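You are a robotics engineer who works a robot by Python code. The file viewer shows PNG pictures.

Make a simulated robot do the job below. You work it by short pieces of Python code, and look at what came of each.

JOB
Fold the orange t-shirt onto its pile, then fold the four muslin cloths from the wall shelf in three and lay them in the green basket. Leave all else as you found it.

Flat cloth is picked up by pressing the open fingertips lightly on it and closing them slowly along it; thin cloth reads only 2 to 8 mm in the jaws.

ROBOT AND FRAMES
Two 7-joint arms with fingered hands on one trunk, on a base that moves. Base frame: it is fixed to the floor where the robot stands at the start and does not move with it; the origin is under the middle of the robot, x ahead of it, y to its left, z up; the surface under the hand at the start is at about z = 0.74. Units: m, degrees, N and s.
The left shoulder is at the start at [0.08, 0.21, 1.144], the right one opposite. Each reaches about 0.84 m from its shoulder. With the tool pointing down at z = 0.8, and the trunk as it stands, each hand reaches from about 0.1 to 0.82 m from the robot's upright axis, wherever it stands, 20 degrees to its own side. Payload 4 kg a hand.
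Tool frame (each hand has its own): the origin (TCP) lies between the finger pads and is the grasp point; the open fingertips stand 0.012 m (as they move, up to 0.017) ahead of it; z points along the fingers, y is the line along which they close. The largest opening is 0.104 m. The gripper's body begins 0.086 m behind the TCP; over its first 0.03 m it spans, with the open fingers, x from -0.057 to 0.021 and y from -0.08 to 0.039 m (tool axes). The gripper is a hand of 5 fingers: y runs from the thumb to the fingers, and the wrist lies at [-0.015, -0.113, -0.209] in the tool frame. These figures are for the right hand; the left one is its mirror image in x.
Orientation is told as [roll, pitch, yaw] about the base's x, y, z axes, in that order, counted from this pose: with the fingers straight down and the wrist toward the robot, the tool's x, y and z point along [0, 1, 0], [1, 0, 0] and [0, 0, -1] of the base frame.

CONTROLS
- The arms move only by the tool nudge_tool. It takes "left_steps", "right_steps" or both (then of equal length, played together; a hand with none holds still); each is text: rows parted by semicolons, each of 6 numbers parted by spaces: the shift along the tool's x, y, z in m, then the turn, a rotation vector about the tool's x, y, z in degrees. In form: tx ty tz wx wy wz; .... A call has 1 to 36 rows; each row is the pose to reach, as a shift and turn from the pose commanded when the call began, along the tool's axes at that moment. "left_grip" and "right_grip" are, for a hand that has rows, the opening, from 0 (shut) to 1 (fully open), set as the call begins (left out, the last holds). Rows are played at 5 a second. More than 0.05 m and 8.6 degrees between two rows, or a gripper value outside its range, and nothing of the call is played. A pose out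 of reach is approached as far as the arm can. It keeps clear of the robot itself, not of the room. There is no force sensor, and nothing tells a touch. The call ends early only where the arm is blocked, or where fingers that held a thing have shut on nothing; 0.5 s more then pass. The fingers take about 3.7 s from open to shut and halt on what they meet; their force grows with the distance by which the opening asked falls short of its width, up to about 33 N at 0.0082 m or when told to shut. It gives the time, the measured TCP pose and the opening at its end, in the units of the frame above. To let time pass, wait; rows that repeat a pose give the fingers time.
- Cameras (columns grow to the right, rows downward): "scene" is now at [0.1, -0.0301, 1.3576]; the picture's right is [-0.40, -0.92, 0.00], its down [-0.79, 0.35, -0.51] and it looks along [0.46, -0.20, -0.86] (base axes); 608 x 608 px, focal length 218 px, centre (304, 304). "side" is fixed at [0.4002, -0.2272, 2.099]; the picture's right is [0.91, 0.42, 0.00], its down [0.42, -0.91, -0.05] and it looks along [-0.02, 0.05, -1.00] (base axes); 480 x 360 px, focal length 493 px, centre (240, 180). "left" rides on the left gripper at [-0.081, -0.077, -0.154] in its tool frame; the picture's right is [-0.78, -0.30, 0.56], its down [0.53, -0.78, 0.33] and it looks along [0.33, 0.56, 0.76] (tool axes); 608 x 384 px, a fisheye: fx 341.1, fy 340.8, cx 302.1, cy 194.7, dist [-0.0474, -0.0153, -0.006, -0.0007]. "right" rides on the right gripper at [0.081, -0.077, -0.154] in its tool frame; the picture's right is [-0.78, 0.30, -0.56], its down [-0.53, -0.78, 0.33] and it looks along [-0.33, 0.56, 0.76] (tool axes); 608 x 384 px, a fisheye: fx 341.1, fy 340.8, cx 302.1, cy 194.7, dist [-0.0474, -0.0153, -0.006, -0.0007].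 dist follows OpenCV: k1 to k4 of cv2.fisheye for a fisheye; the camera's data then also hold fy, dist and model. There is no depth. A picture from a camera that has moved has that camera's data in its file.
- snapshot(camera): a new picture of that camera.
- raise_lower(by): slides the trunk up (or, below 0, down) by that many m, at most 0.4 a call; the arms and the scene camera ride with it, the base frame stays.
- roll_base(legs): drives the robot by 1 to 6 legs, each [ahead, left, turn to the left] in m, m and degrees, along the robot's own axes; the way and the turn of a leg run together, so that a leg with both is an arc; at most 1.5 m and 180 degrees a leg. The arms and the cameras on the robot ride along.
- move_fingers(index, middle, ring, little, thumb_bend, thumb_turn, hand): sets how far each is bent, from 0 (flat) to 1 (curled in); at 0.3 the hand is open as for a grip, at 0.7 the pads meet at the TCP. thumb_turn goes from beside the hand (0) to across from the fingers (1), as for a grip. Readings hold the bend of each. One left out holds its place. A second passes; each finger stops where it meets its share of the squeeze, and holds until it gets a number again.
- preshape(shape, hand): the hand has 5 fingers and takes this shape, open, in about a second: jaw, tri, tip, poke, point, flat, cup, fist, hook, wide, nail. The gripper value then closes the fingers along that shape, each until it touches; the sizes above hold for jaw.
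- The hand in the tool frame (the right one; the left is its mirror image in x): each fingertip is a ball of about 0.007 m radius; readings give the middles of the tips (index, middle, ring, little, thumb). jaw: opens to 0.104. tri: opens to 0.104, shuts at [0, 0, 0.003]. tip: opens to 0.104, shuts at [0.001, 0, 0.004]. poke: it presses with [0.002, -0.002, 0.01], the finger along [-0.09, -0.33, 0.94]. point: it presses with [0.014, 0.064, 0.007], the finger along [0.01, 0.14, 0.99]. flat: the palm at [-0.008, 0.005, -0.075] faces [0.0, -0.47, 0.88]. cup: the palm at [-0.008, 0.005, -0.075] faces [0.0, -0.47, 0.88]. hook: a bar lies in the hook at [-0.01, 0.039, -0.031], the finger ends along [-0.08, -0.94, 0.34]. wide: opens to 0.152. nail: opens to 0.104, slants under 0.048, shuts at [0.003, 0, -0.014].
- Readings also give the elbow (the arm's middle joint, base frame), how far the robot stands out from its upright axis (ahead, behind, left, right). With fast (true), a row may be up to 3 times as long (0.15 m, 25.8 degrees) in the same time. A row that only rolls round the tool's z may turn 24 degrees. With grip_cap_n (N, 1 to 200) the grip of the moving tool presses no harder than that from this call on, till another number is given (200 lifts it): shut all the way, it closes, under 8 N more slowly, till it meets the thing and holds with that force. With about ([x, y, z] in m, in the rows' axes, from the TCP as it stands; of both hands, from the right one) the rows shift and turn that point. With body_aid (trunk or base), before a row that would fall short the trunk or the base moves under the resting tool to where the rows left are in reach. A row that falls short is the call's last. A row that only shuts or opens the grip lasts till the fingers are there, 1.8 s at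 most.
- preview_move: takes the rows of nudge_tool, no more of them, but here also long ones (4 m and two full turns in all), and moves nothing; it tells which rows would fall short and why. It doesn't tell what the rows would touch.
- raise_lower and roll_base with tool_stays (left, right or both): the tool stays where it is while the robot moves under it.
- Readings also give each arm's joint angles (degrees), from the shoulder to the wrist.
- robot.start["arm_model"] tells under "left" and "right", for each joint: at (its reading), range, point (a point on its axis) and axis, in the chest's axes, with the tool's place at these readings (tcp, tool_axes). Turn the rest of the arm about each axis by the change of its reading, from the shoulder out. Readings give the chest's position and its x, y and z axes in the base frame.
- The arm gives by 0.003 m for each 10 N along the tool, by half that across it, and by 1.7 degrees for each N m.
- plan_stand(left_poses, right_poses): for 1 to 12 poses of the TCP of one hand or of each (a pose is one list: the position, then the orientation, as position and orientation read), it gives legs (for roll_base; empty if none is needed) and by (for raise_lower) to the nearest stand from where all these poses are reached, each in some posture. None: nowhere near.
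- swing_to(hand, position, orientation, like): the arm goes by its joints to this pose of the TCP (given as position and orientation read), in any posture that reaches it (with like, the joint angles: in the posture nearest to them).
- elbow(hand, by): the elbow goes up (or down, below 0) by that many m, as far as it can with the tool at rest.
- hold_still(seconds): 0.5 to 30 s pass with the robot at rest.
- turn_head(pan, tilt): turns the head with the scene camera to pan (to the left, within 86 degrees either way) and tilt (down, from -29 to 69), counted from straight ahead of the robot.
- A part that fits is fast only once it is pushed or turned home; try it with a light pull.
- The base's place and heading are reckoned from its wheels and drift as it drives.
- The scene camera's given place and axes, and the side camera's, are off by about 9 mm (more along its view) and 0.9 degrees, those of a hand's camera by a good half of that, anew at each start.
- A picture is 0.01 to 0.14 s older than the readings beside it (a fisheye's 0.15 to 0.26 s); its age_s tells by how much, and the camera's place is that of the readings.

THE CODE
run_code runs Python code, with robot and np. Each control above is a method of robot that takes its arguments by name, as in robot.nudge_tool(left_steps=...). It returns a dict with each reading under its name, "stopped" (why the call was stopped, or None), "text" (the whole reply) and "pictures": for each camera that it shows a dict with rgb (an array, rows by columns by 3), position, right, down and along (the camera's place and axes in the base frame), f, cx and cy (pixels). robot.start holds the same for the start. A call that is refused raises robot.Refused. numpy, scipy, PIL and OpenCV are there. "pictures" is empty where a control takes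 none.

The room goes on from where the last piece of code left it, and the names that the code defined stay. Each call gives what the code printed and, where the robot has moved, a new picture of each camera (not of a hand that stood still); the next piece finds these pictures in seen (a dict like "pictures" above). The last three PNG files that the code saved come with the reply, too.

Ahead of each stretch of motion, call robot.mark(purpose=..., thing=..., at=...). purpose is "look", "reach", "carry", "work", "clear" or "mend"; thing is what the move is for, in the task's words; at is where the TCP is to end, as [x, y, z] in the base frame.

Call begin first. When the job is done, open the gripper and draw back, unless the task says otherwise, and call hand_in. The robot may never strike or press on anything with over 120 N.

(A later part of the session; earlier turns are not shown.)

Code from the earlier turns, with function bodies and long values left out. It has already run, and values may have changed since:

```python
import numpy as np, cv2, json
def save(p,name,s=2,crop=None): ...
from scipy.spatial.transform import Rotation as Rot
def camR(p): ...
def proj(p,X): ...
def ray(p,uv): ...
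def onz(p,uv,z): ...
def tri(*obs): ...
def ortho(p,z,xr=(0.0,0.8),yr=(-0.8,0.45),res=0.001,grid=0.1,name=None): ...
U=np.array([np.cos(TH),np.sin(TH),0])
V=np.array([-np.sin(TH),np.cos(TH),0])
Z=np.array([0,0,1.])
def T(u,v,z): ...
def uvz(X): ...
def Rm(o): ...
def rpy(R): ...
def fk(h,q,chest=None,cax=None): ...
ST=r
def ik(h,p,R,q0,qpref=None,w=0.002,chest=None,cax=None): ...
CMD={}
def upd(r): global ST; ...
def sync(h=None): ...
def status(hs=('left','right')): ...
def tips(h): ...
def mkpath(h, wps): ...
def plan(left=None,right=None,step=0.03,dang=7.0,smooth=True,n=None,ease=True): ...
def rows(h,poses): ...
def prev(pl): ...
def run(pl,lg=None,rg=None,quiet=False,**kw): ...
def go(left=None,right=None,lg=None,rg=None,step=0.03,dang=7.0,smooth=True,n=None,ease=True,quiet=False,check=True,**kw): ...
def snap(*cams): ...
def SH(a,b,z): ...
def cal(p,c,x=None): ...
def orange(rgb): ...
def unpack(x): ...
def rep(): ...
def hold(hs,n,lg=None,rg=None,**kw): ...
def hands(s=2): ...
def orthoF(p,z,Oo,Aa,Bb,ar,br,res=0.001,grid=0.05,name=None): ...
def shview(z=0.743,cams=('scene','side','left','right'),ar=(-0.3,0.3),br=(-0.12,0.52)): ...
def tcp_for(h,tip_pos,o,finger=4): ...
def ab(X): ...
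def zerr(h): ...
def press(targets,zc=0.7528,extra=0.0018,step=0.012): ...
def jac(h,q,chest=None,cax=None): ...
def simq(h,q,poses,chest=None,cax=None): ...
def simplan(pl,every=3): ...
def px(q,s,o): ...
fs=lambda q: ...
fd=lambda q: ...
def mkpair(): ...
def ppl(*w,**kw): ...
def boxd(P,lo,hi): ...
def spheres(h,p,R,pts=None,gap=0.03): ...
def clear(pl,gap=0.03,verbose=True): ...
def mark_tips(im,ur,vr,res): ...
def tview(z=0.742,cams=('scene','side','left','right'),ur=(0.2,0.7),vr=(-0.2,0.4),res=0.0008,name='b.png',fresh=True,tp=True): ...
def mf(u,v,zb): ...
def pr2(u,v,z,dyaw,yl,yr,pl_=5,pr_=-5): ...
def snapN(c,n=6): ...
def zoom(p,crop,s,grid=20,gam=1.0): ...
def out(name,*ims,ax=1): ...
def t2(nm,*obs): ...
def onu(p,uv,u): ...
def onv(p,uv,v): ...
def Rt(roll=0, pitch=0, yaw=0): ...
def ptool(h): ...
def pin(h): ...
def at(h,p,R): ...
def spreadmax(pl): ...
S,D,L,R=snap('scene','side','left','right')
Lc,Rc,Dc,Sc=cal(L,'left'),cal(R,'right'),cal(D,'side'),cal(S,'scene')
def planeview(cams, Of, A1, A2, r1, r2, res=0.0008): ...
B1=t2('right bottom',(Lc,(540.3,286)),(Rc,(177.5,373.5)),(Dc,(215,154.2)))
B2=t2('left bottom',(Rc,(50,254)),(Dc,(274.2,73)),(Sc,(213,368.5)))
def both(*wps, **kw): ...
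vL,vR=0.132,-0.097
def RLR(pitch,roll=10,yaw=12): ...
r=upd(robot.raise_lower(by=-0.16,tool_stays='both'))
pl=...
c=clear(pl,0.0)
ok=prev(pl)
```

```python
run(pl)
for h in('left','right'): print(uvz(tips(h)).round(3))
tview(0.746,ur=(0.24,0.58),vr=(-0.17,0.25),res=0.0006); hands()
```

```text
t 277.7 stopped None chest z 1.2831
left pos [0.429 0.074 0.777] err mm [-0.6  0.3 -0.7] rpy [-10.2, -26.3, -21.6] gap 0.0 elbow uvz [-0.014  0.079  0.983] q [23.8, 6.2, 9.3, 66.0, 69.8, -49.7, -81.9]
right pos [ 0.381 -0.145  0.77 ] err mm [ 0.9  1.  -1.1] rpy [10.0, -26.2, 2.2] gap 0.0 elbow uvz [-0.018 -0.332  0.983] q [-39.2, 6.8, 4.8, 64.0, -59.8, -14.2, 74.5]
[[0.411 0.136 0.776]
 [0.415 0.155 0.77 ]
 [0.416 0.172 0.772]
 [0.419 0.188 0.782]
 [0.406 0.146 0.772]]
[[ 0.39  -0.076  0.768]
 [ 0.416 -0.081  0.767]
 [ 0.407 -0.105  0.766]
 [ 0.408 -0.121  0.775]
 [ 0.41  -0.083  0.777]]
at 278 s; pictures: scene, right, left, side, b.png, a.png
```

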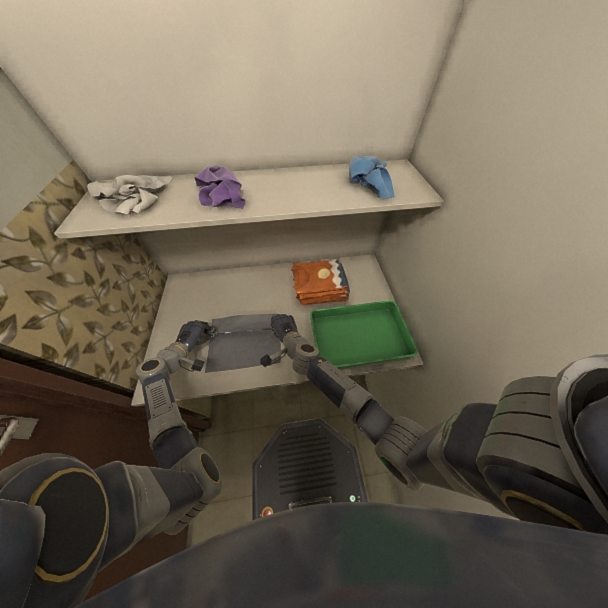

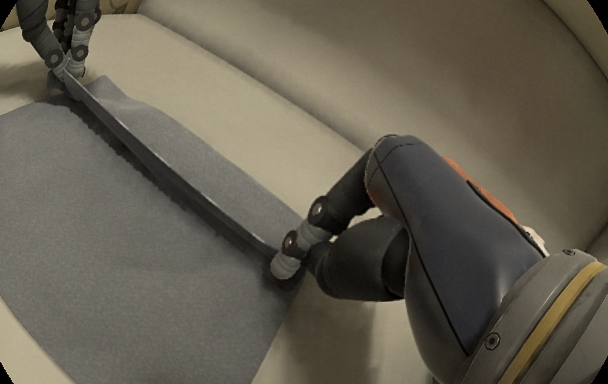

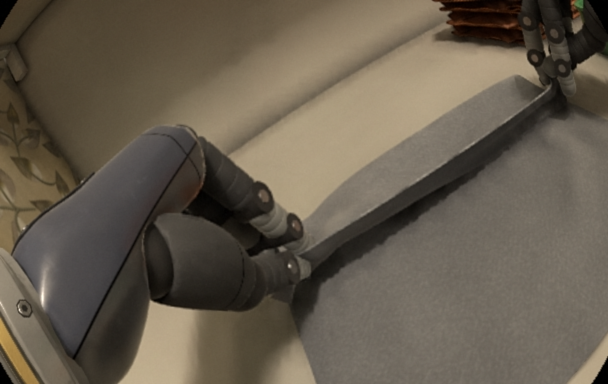

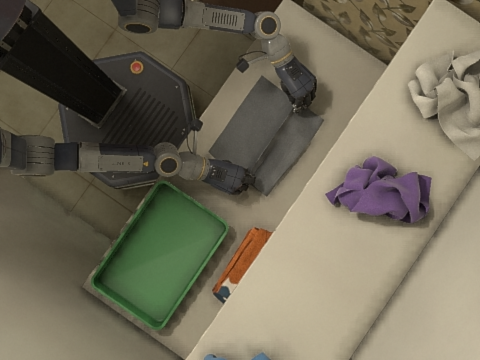

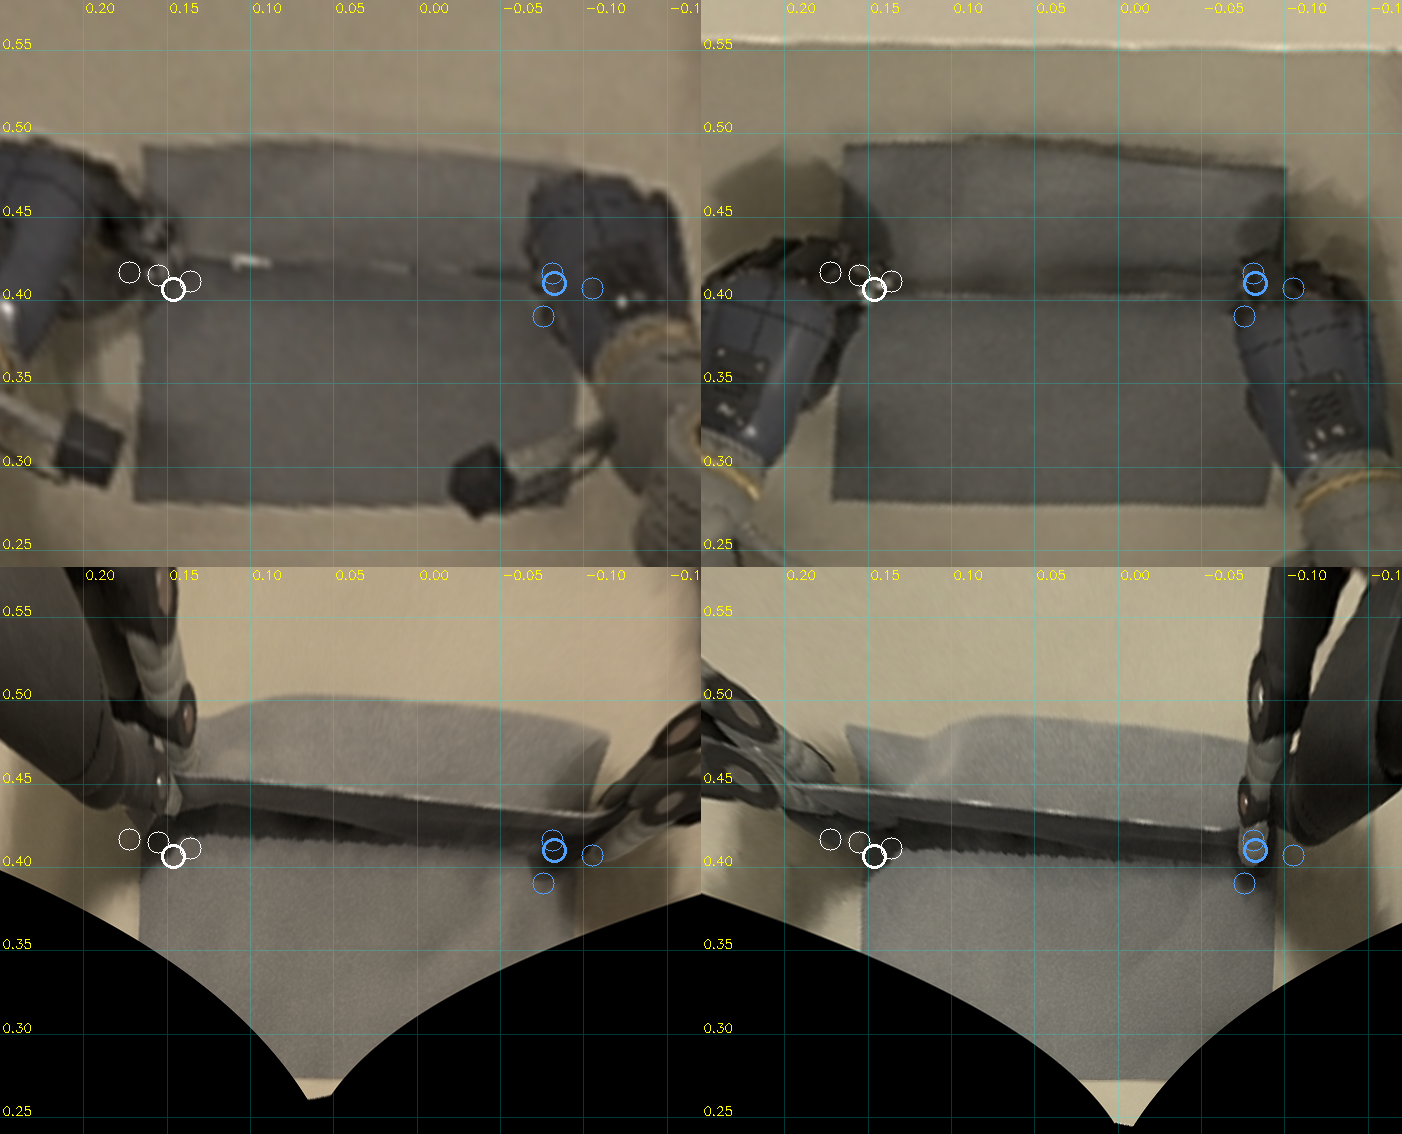

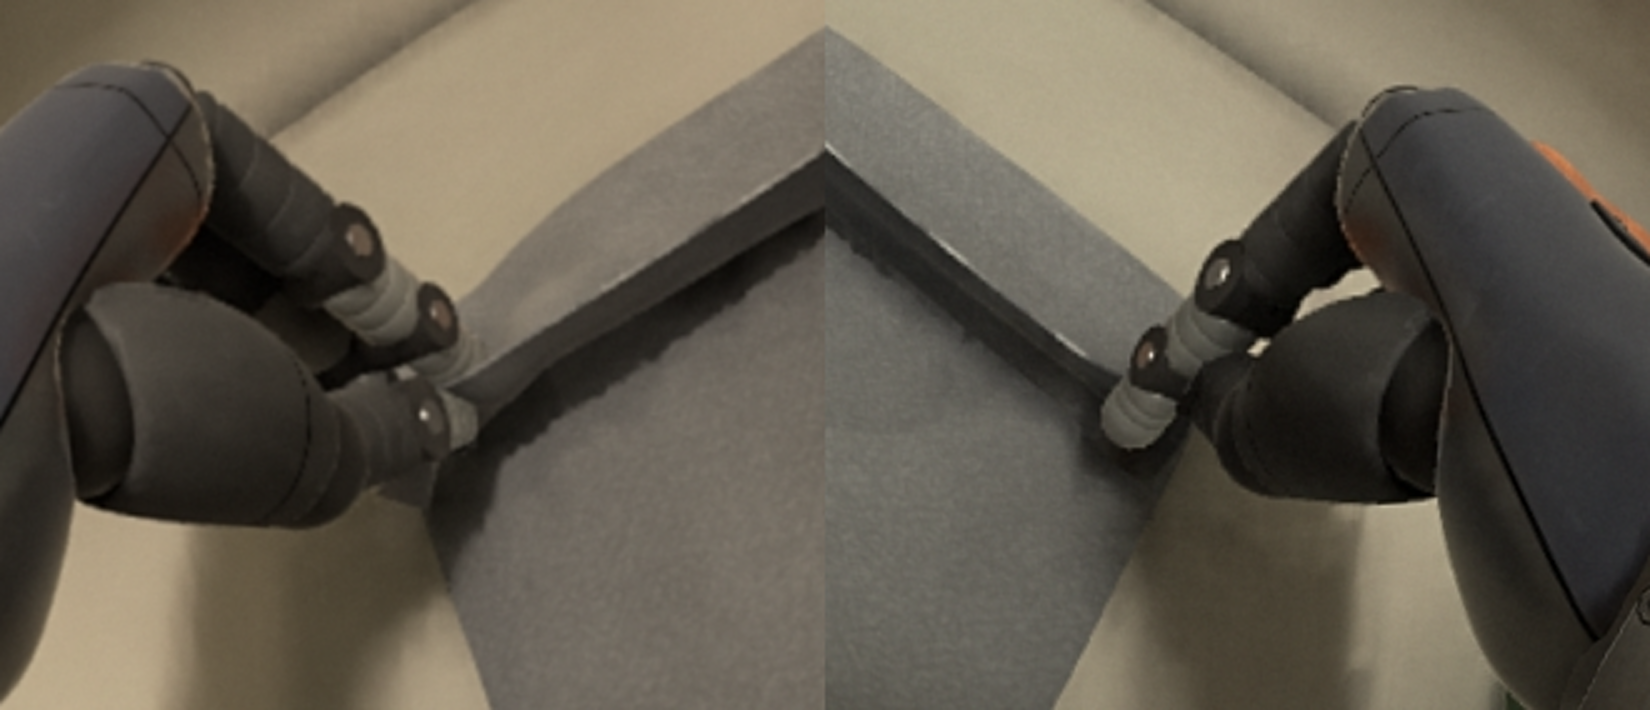

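```python
pl=both((0.428,0.772,0.146,-0.083,*RLR(-26),-0.014),n=3); print(spreadmax(pl)); run(pl,quiet=True)
tview(0.746,cams=('side','left'),ur=(0.24,0.58),vr=(-0.17,0.25),res=0.0006,name='c.png')
robot.mark(purpose='clear',thing='grey muslin cloth',at=list(CMD['left'][0]+0.04*Z-0.03*U))
hold(['left','right'],1,0.24,0.24)
for h in('left','right'): print(uvz(tips(h)).round(3))
hands()
tview(0.746,ur=(0.24,0.58),vr=(-0.17,0.25),res=0.0006)
```

```text
[0.229 0.229 0.229]
[[0.431 0.135 0.784]
 [0.436 0.152 0.781]
 [0.438 0.167 0.782]
 [0.44  0.186 0.792]
 [0.397 0.149 0.766]]
[[ 0.433 -0.069  0.776]
 [ 0.439 -0.085  0.774]
 [ 0.442 -0.101  0.774]
 [ 0.442 -0.12   0.785]
 [ 0.399 -0.082  0.758]]
at 280 s; pictures: scene, right, left, side, c.png, a.png, b.png
```

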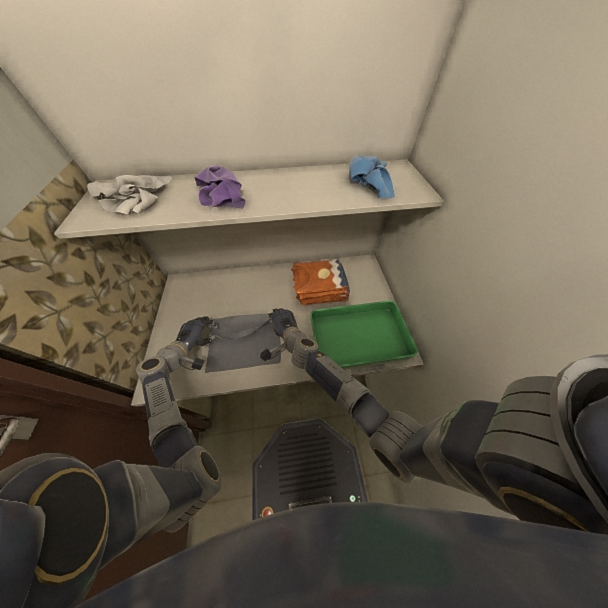

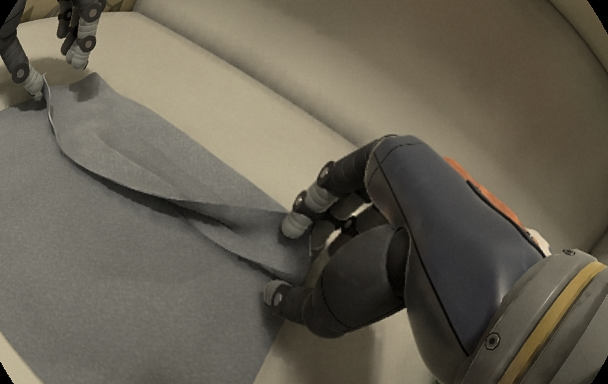

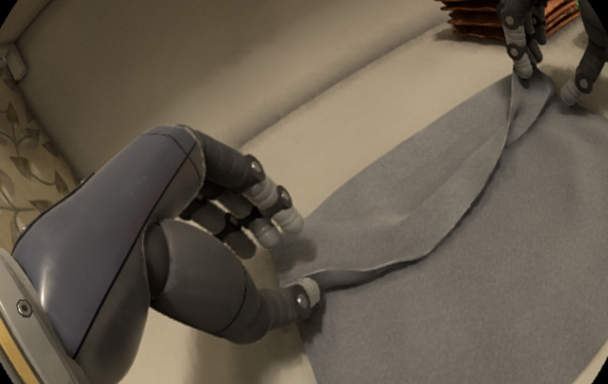

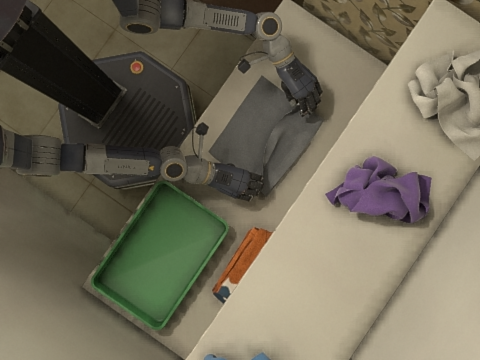

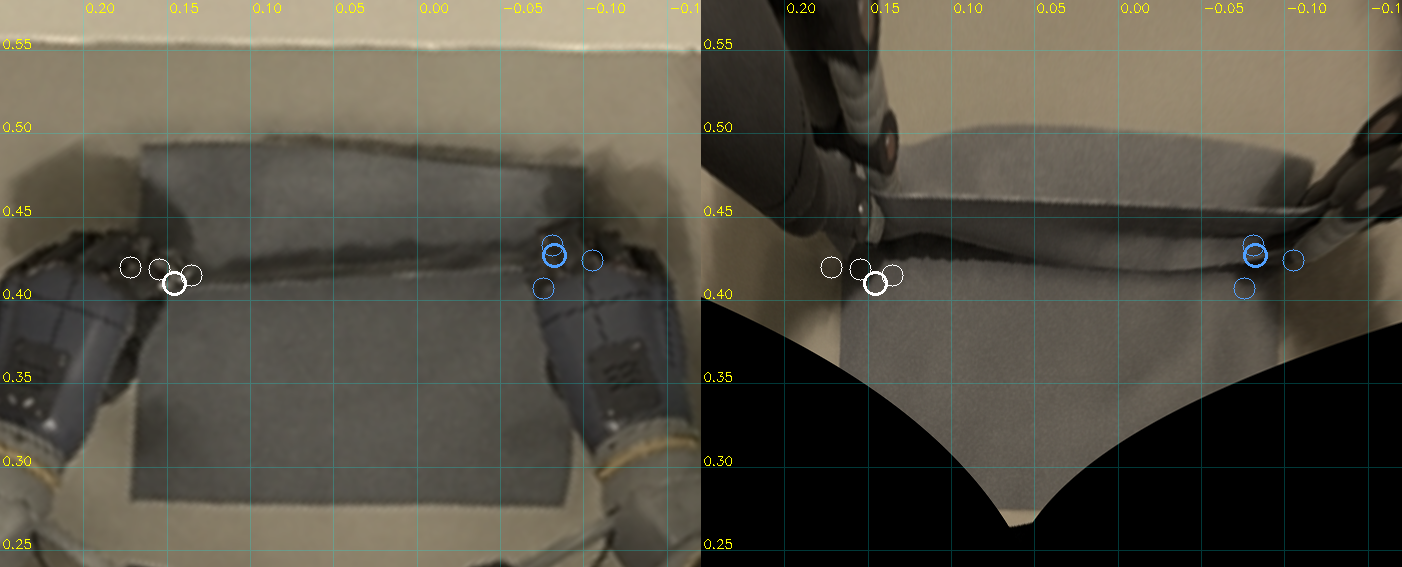

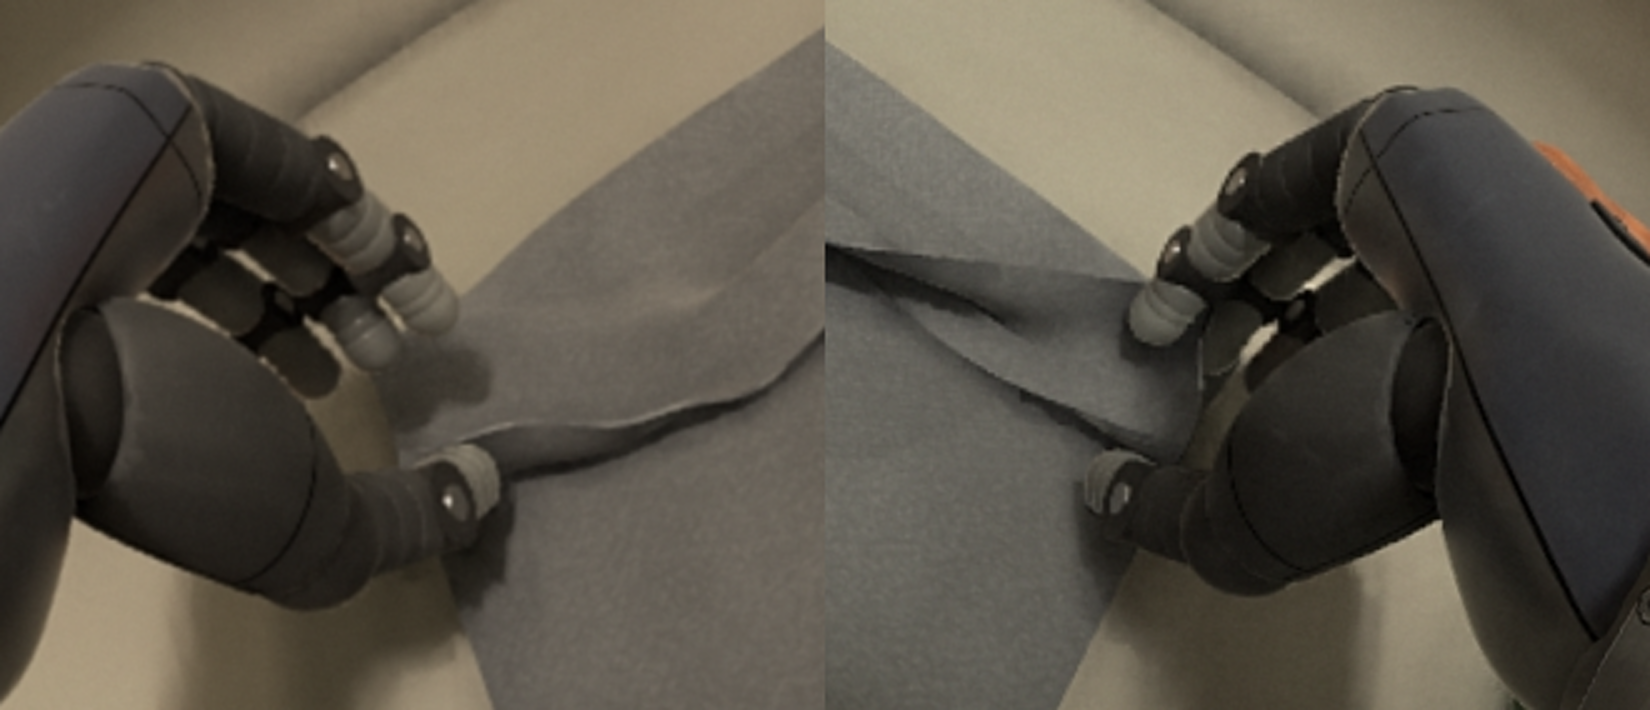

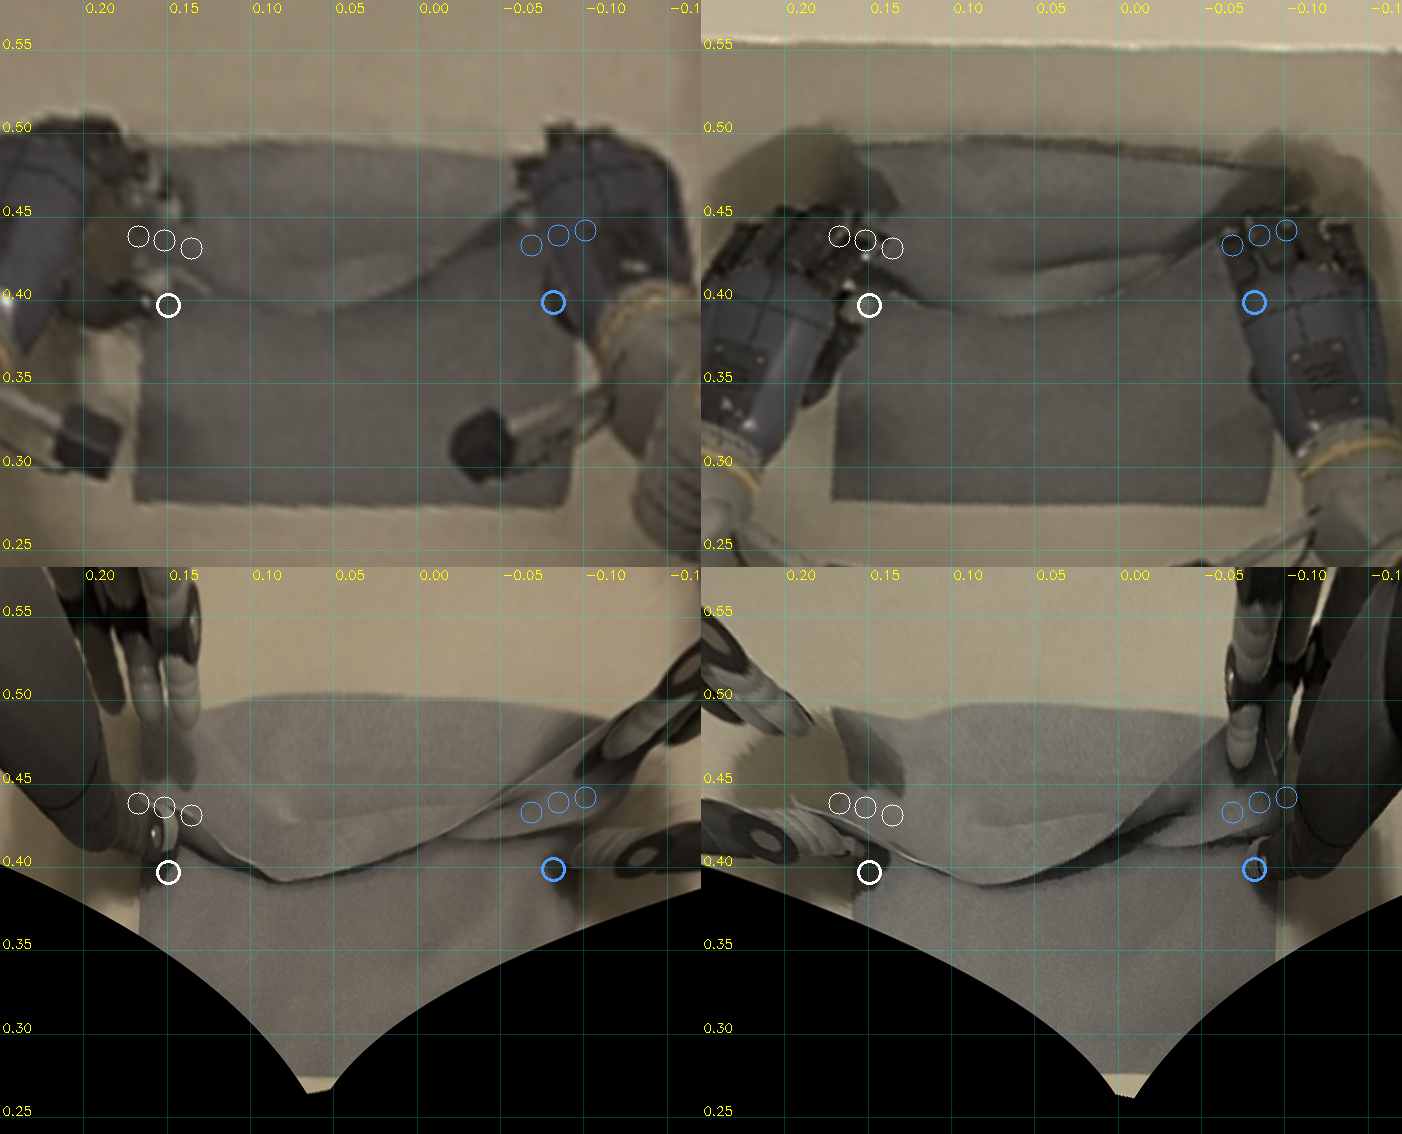

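```python
pL,pR=CMD['left'][0],CMD['right'][0]
go(left=[(pL-0.022*U+0.006*Z+0.004*V,None),(pL-0.04*U+0.035*Z+0.004*V,None)],right=[(pR+0.018*Z-0.002*U,None),(pR+0.035*Z-0.012*U,None)],step=0.014,check=False)
hands()
tview(0.746,ur=(0.24,0.58),vr=(-0.17,0.25),res=0.0006)
```

```text
t 281.7 stopped None chest z 1.2831
left pos [0.393 0.085 0.812] err mm [-0.3  0.8 -0.5] rpy [-10.3, -26.2, -21.6] gap 0.0256 elbow uvz [-0.046  0.064  0.983] q [25.6, -0.5, 10.8, 79.4, 66.1, -55.7, -75.6]
right pos [ 0.386 -0.146  0.805] err mm [ 1.   0.8 -1.4] rpy [10.0, -26.2, 2.2] gap 0.0248 elbow uvz [-0.02  -0.336  0.983] q [-35.1, 6.1, 0.6, 71.5, -41.1, -18.7, 55.5]
at 282 s; pictures: scene, right, left, side, a.png, b.png
```

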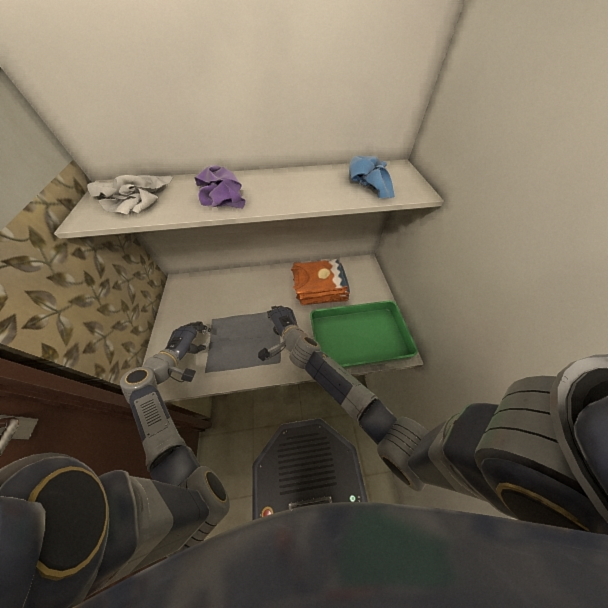

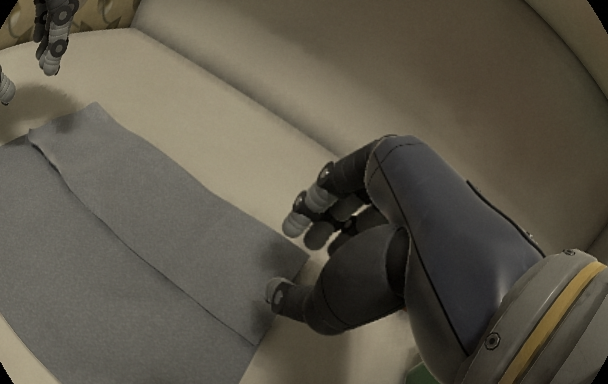

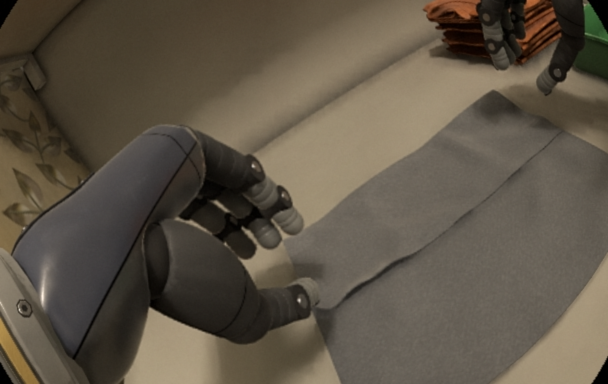

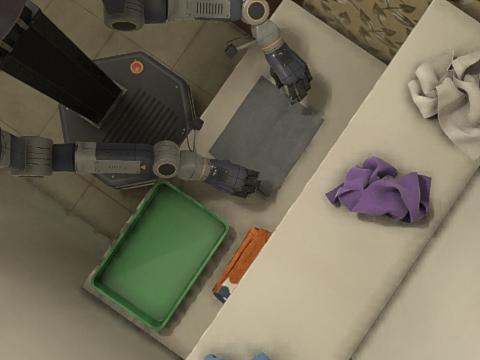

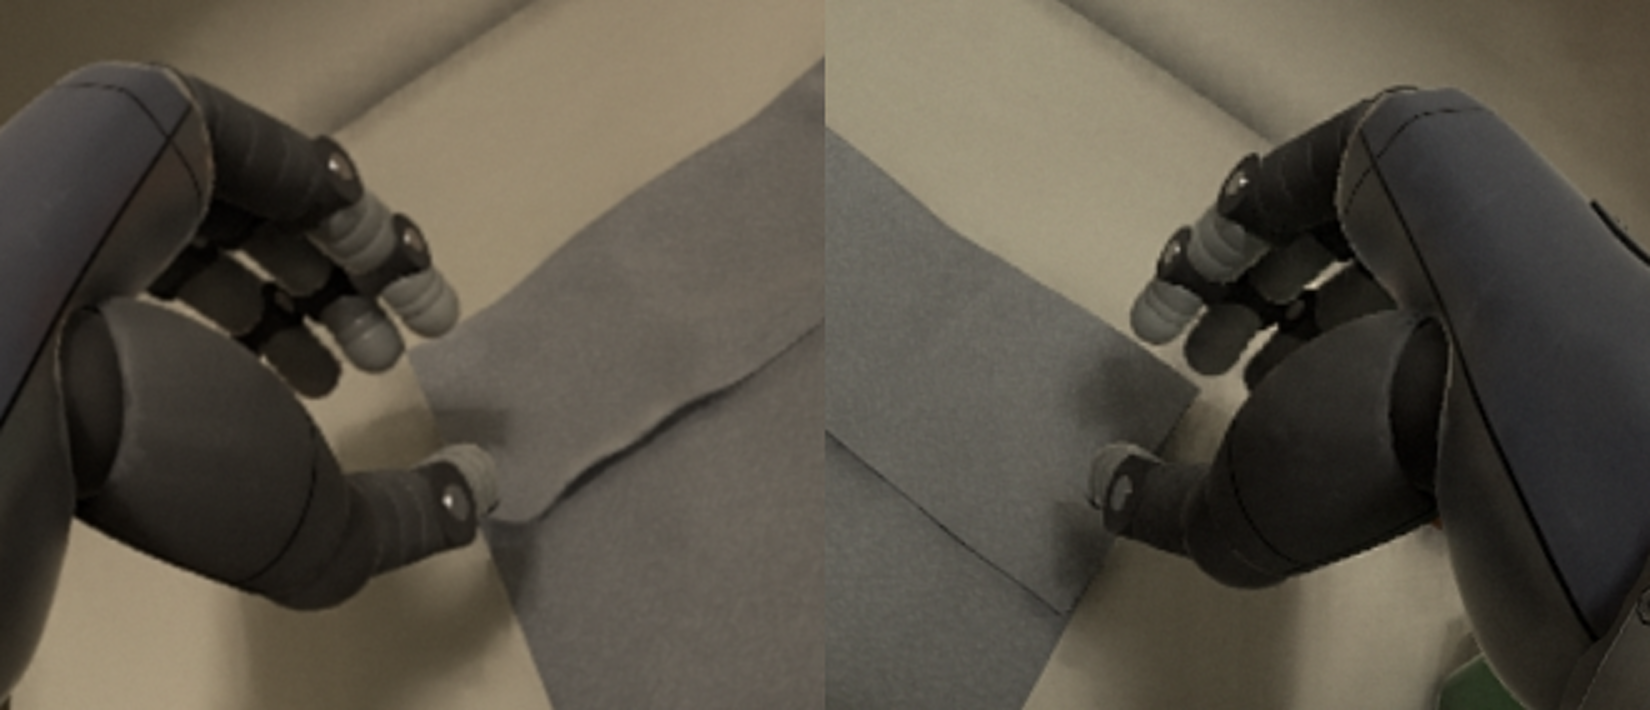

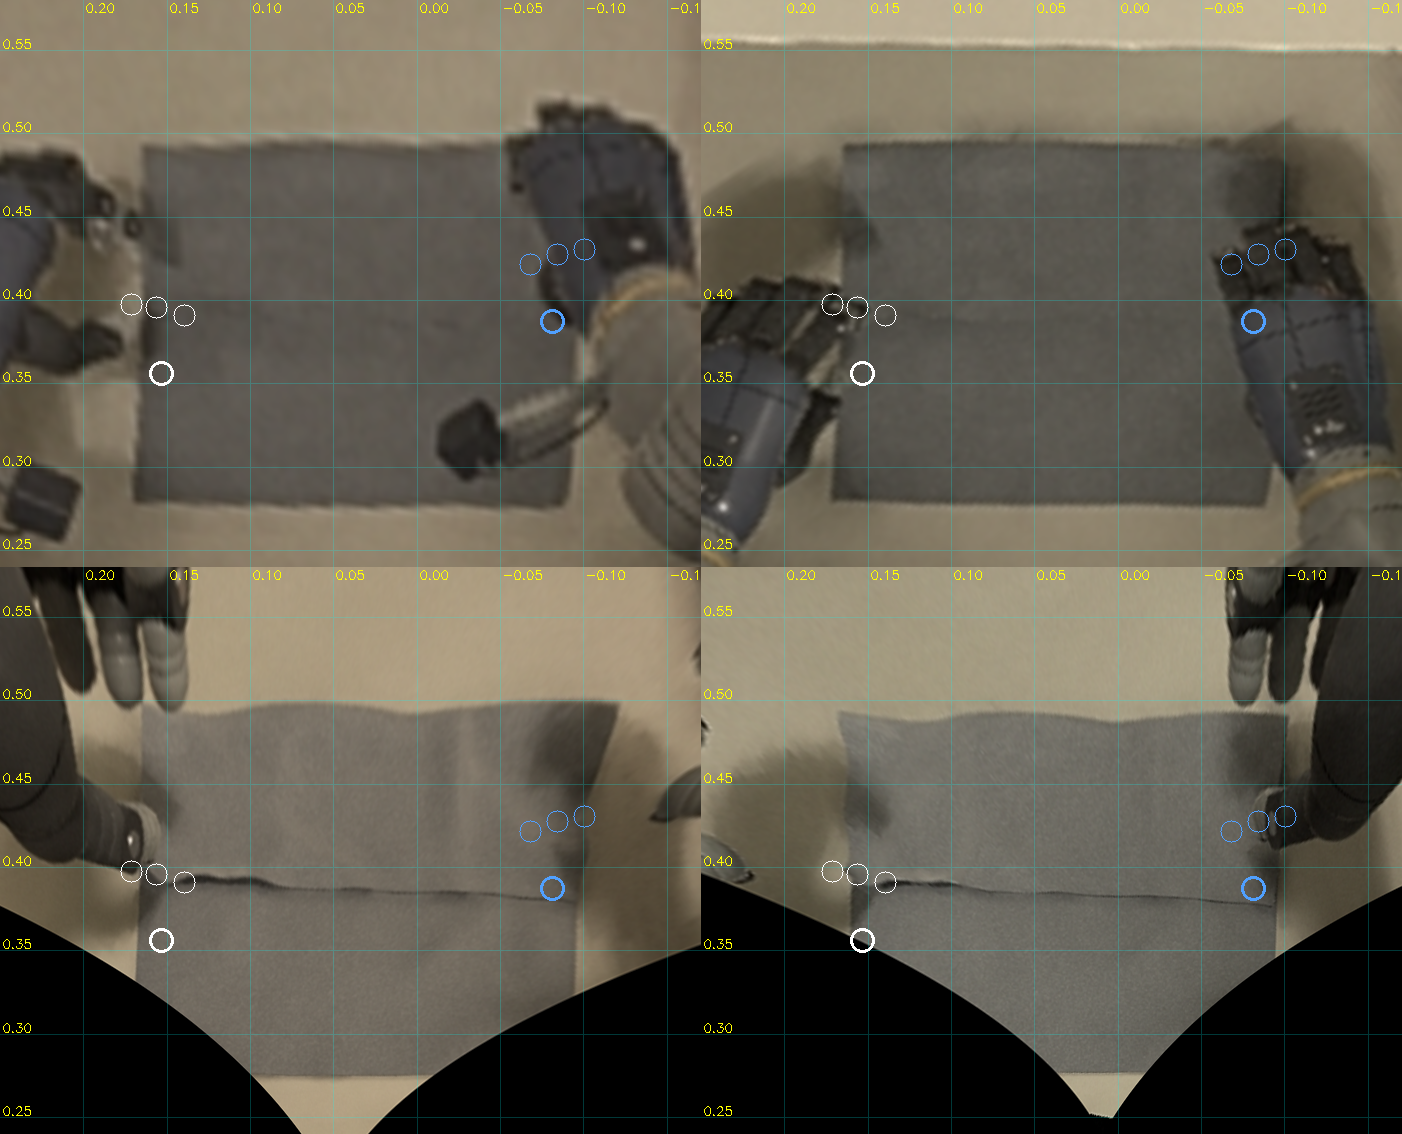

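```python
def edge_pose(h,u_thumb,v_thumb,z,g,toe=10,pitch=-1.3):
    R=Rt(0,0,toe if h=='right' else -toe)@Rot.from_euler('x',0,degrees=True).as_matrix()
    R=Rt(0,pitch,toe if h=='right' else -toe)
    p=T(u_thumb,v_thumb,0)-R@np.array([0,-(g*0.104/2+0.0075),0.003]); p[2]=z
    return p,R
g=0.37
eL=edge_pose('left',0.283,0.155,0.772,g); eR=edge_pose('right',0.281,-0.072,0.772,g)
pl=plan(left=[(eL[0]+0.012*U+0.02*Z,Rt(-3,-8,-10)),eL],right=[(eR[0]+0.02*U+0.02*Z,Rt(3,-8,10)),eR],step=0.025)
c=clear(pl,0.04)
if prev(pl):
    robot.mark(purpose='reach',thing='grey muslin cloth',at=list(eL[0]-0.02*Z))
    run(pl,lg=g,rg=g)
    for h in('left','right'): print(uvz(tips(h)).round(4))
    tview(0.742,cams=('left','right'),ur=(0.25,0.42),vr=(-0.13,0.21),res=0.0003)
```

```text
left end q [ 21.  -6.   5.  91.  26. -55. -45.] joint margin 55 (j4,row 3)
right end q [-42.   9.  -6.  76. -26. -56.  47.] joint margin 59 (j6,row 4)
{'self': (0.032, 'cam', 'cam', 4)}
preview 5 rows: every row is in reach
t 283.2 stopped None chest z 1.2831
left pos [0.331 0.097 0.771] err mm [ 0.6  0.9 -0.9] rpy [-0.3, -1.5, -20.0] gap 0.0374 elbow uvz [-0.077  0.056  0.987] q [20.7, -6.4, 5.5, 90.8, 27.6, -54.9, -46.0]
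right pos [ 0.292 -0.117  0.77 ] err mm [ 0.7  1.3 -1.6] rpy [0.2, -1.3, 0.1] gap 0.0378 elbow uvz [-0.008 -0.327  0.984] q [-42.5, 9.0, -6.0, 76.1, -26.4, -56.3, 47.9]
[[0.335 0.14  0.769]
 [0.337 0.158 0.768]
 [0.341 0.173 0.772]
 [0.345 0.189 0.784]
 [0.284 0.156 0.767]]
[[ 0.332 -0.056  0.767]
 [ 0.336 -0.072  0.767]
 [ 0.339 -0.088  0.772]
 [ 0.343 -0.104  0.784]
 [ 0.28  -0.07   0.766]]
at 283 s; pictures: scene, right, left, side, b.png
```

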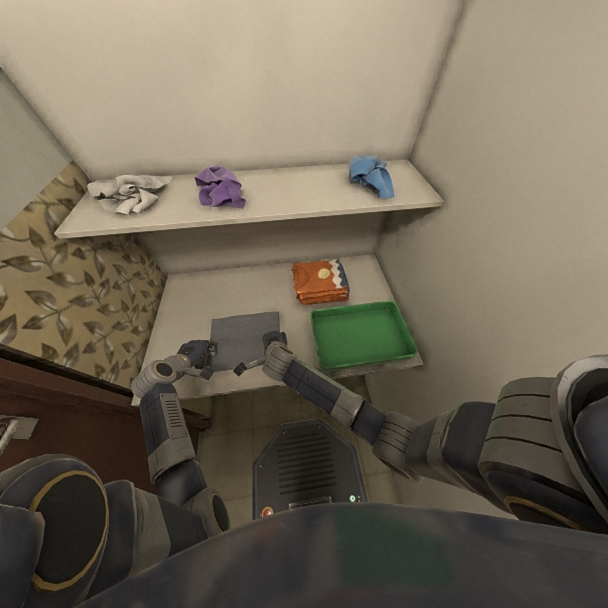

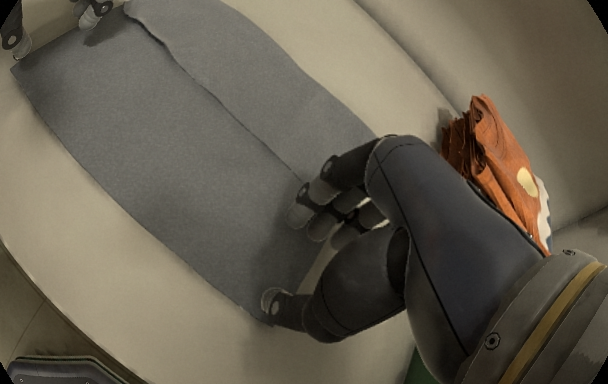

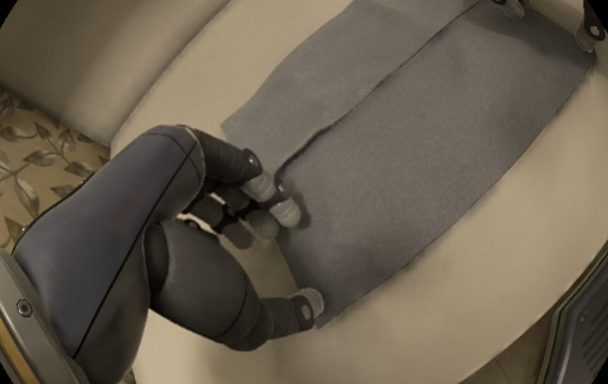

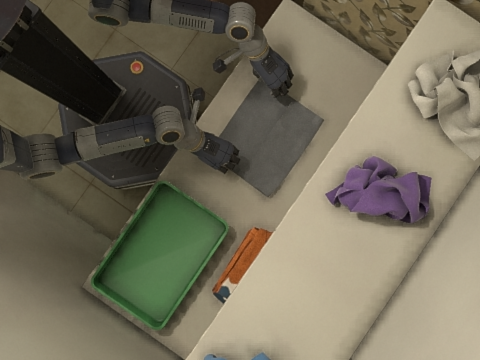

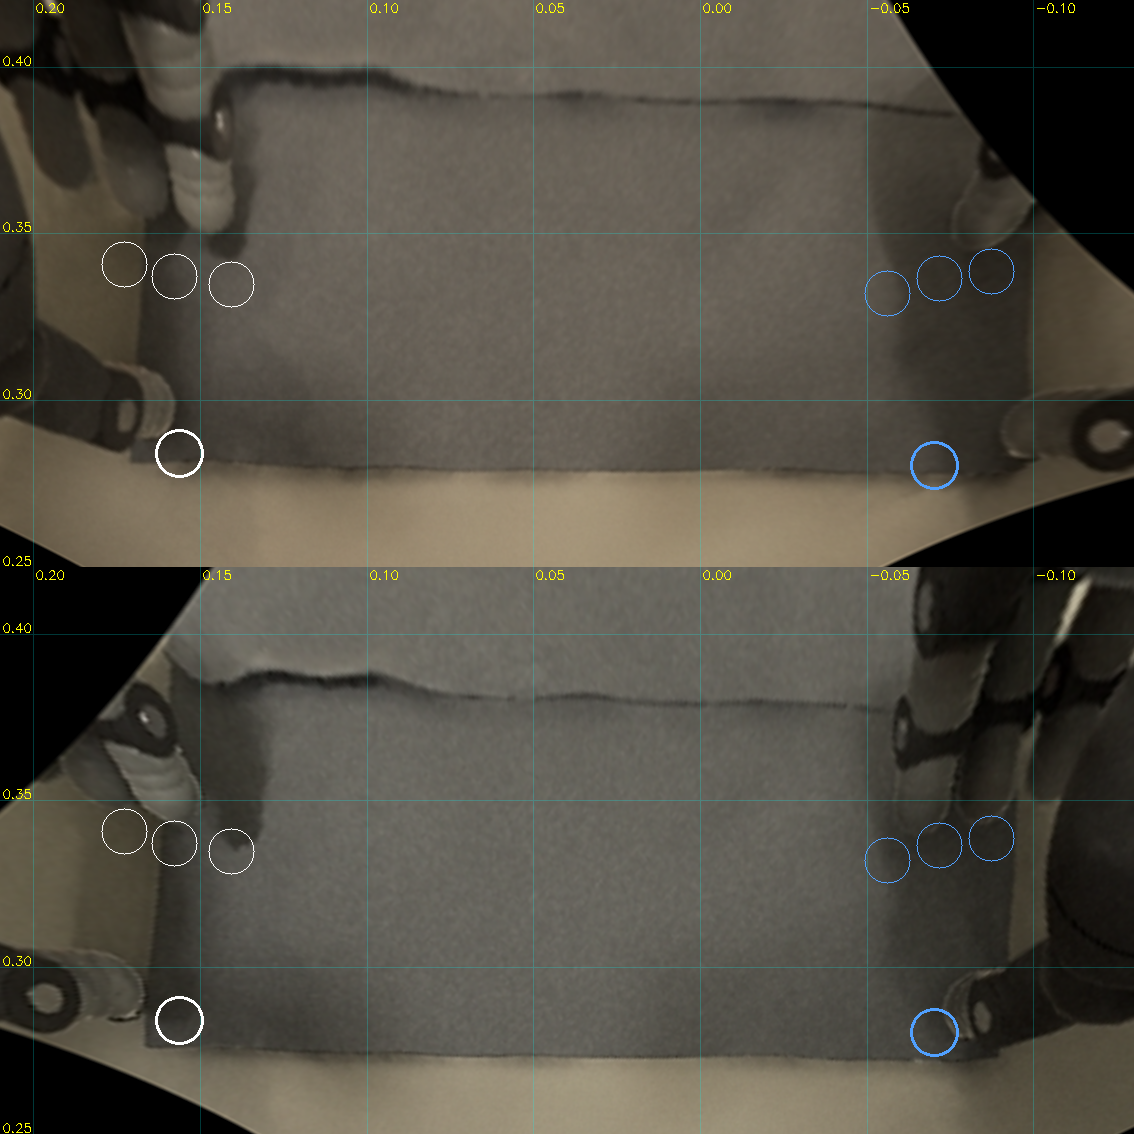

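```python
pL,pR=CMD['left'][0],CMD['right'][0]
press({'left':pL+0.001*U-0.003*V,'right':pR-0.002*U-0.003*V},zc=0.7530,extra=0.002)
for h in('left','right'): print(h,ST[h+'_position'][2],round(zerr(h),4),uvz(tips(h)).round(4).tolist())
def close_shift(hs,g,frac=1.0,sign=1,**kw):
    # close while the TCP travels along its y so that the fingers (sign=1) or the thumb (sign=-1) stay put
    d=g*0.104/2*frac; n=int(np.ceil(g*3.7/0.2)); pl={}
    for h in hs:
        p,R=CMD[h]; y=R[:,1].copy(); y[2]=0; y/=np.linalg.norm(y)
        pl[h]=[(p+sign*y*d*min(1,(i+1)/n),R) for i in range(n+1)]
    return run(pl,0 if 'left' in hs else None,0 if 'right' in hs else None,quiet=True,**kw)
close_shift(['left','right'],g,grip_cap_n=15)
for h in('left','right'): print(h,ST[h+'_position'][2],round(zerr(h),4),ST[h+'_finger_gap'],uvz(tips(h)).round(4).tolist())
hands()
tview(0.742,ur=(0.24,0.52),vr=(-0.17,0.25),res=0.0006)
```

```text
left 0.7525 0.0006 [[0.3347, 0.1368, 0.7504], [0.3372, 0.1539, 0.7496], [0.3408, 0.1689, 0.7531], [0.345, 0.1855, 0.7658], [0.284, 0.1524, 0.7488]]
right 0.7535 0.0009 [[0.3304, -0.0589, 0.7507], [0.3347, -0.0745, 0.7498], [0.337, -0.0902, 0.7551], [0.3416, -0.107, 0.7666], [0.2803, -0.0737, 0.7495]]
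left 0.753 0.0011 0.0 [[0.3303, 0.1372, 0.7492], [0.3334, 0.1546, 0.75], [0.3338, 0.1719, 0.7523], [0.338, 0.1854, 0.7651], [0.317, 0.1468, 0.7492]]
right 0.7538 0.0012 0.0058 [[0.3247, -0.0598, 0.7508], [0.3279, -0.0761, 0.7495], [0.3289, -0.093, 0.7524], [0.3338, -0.1068, 0.7655], [0.2969, -0.0704, 0.7492]]
at 287 s; pictures: scene, right, left, side, a.png, b.png
```

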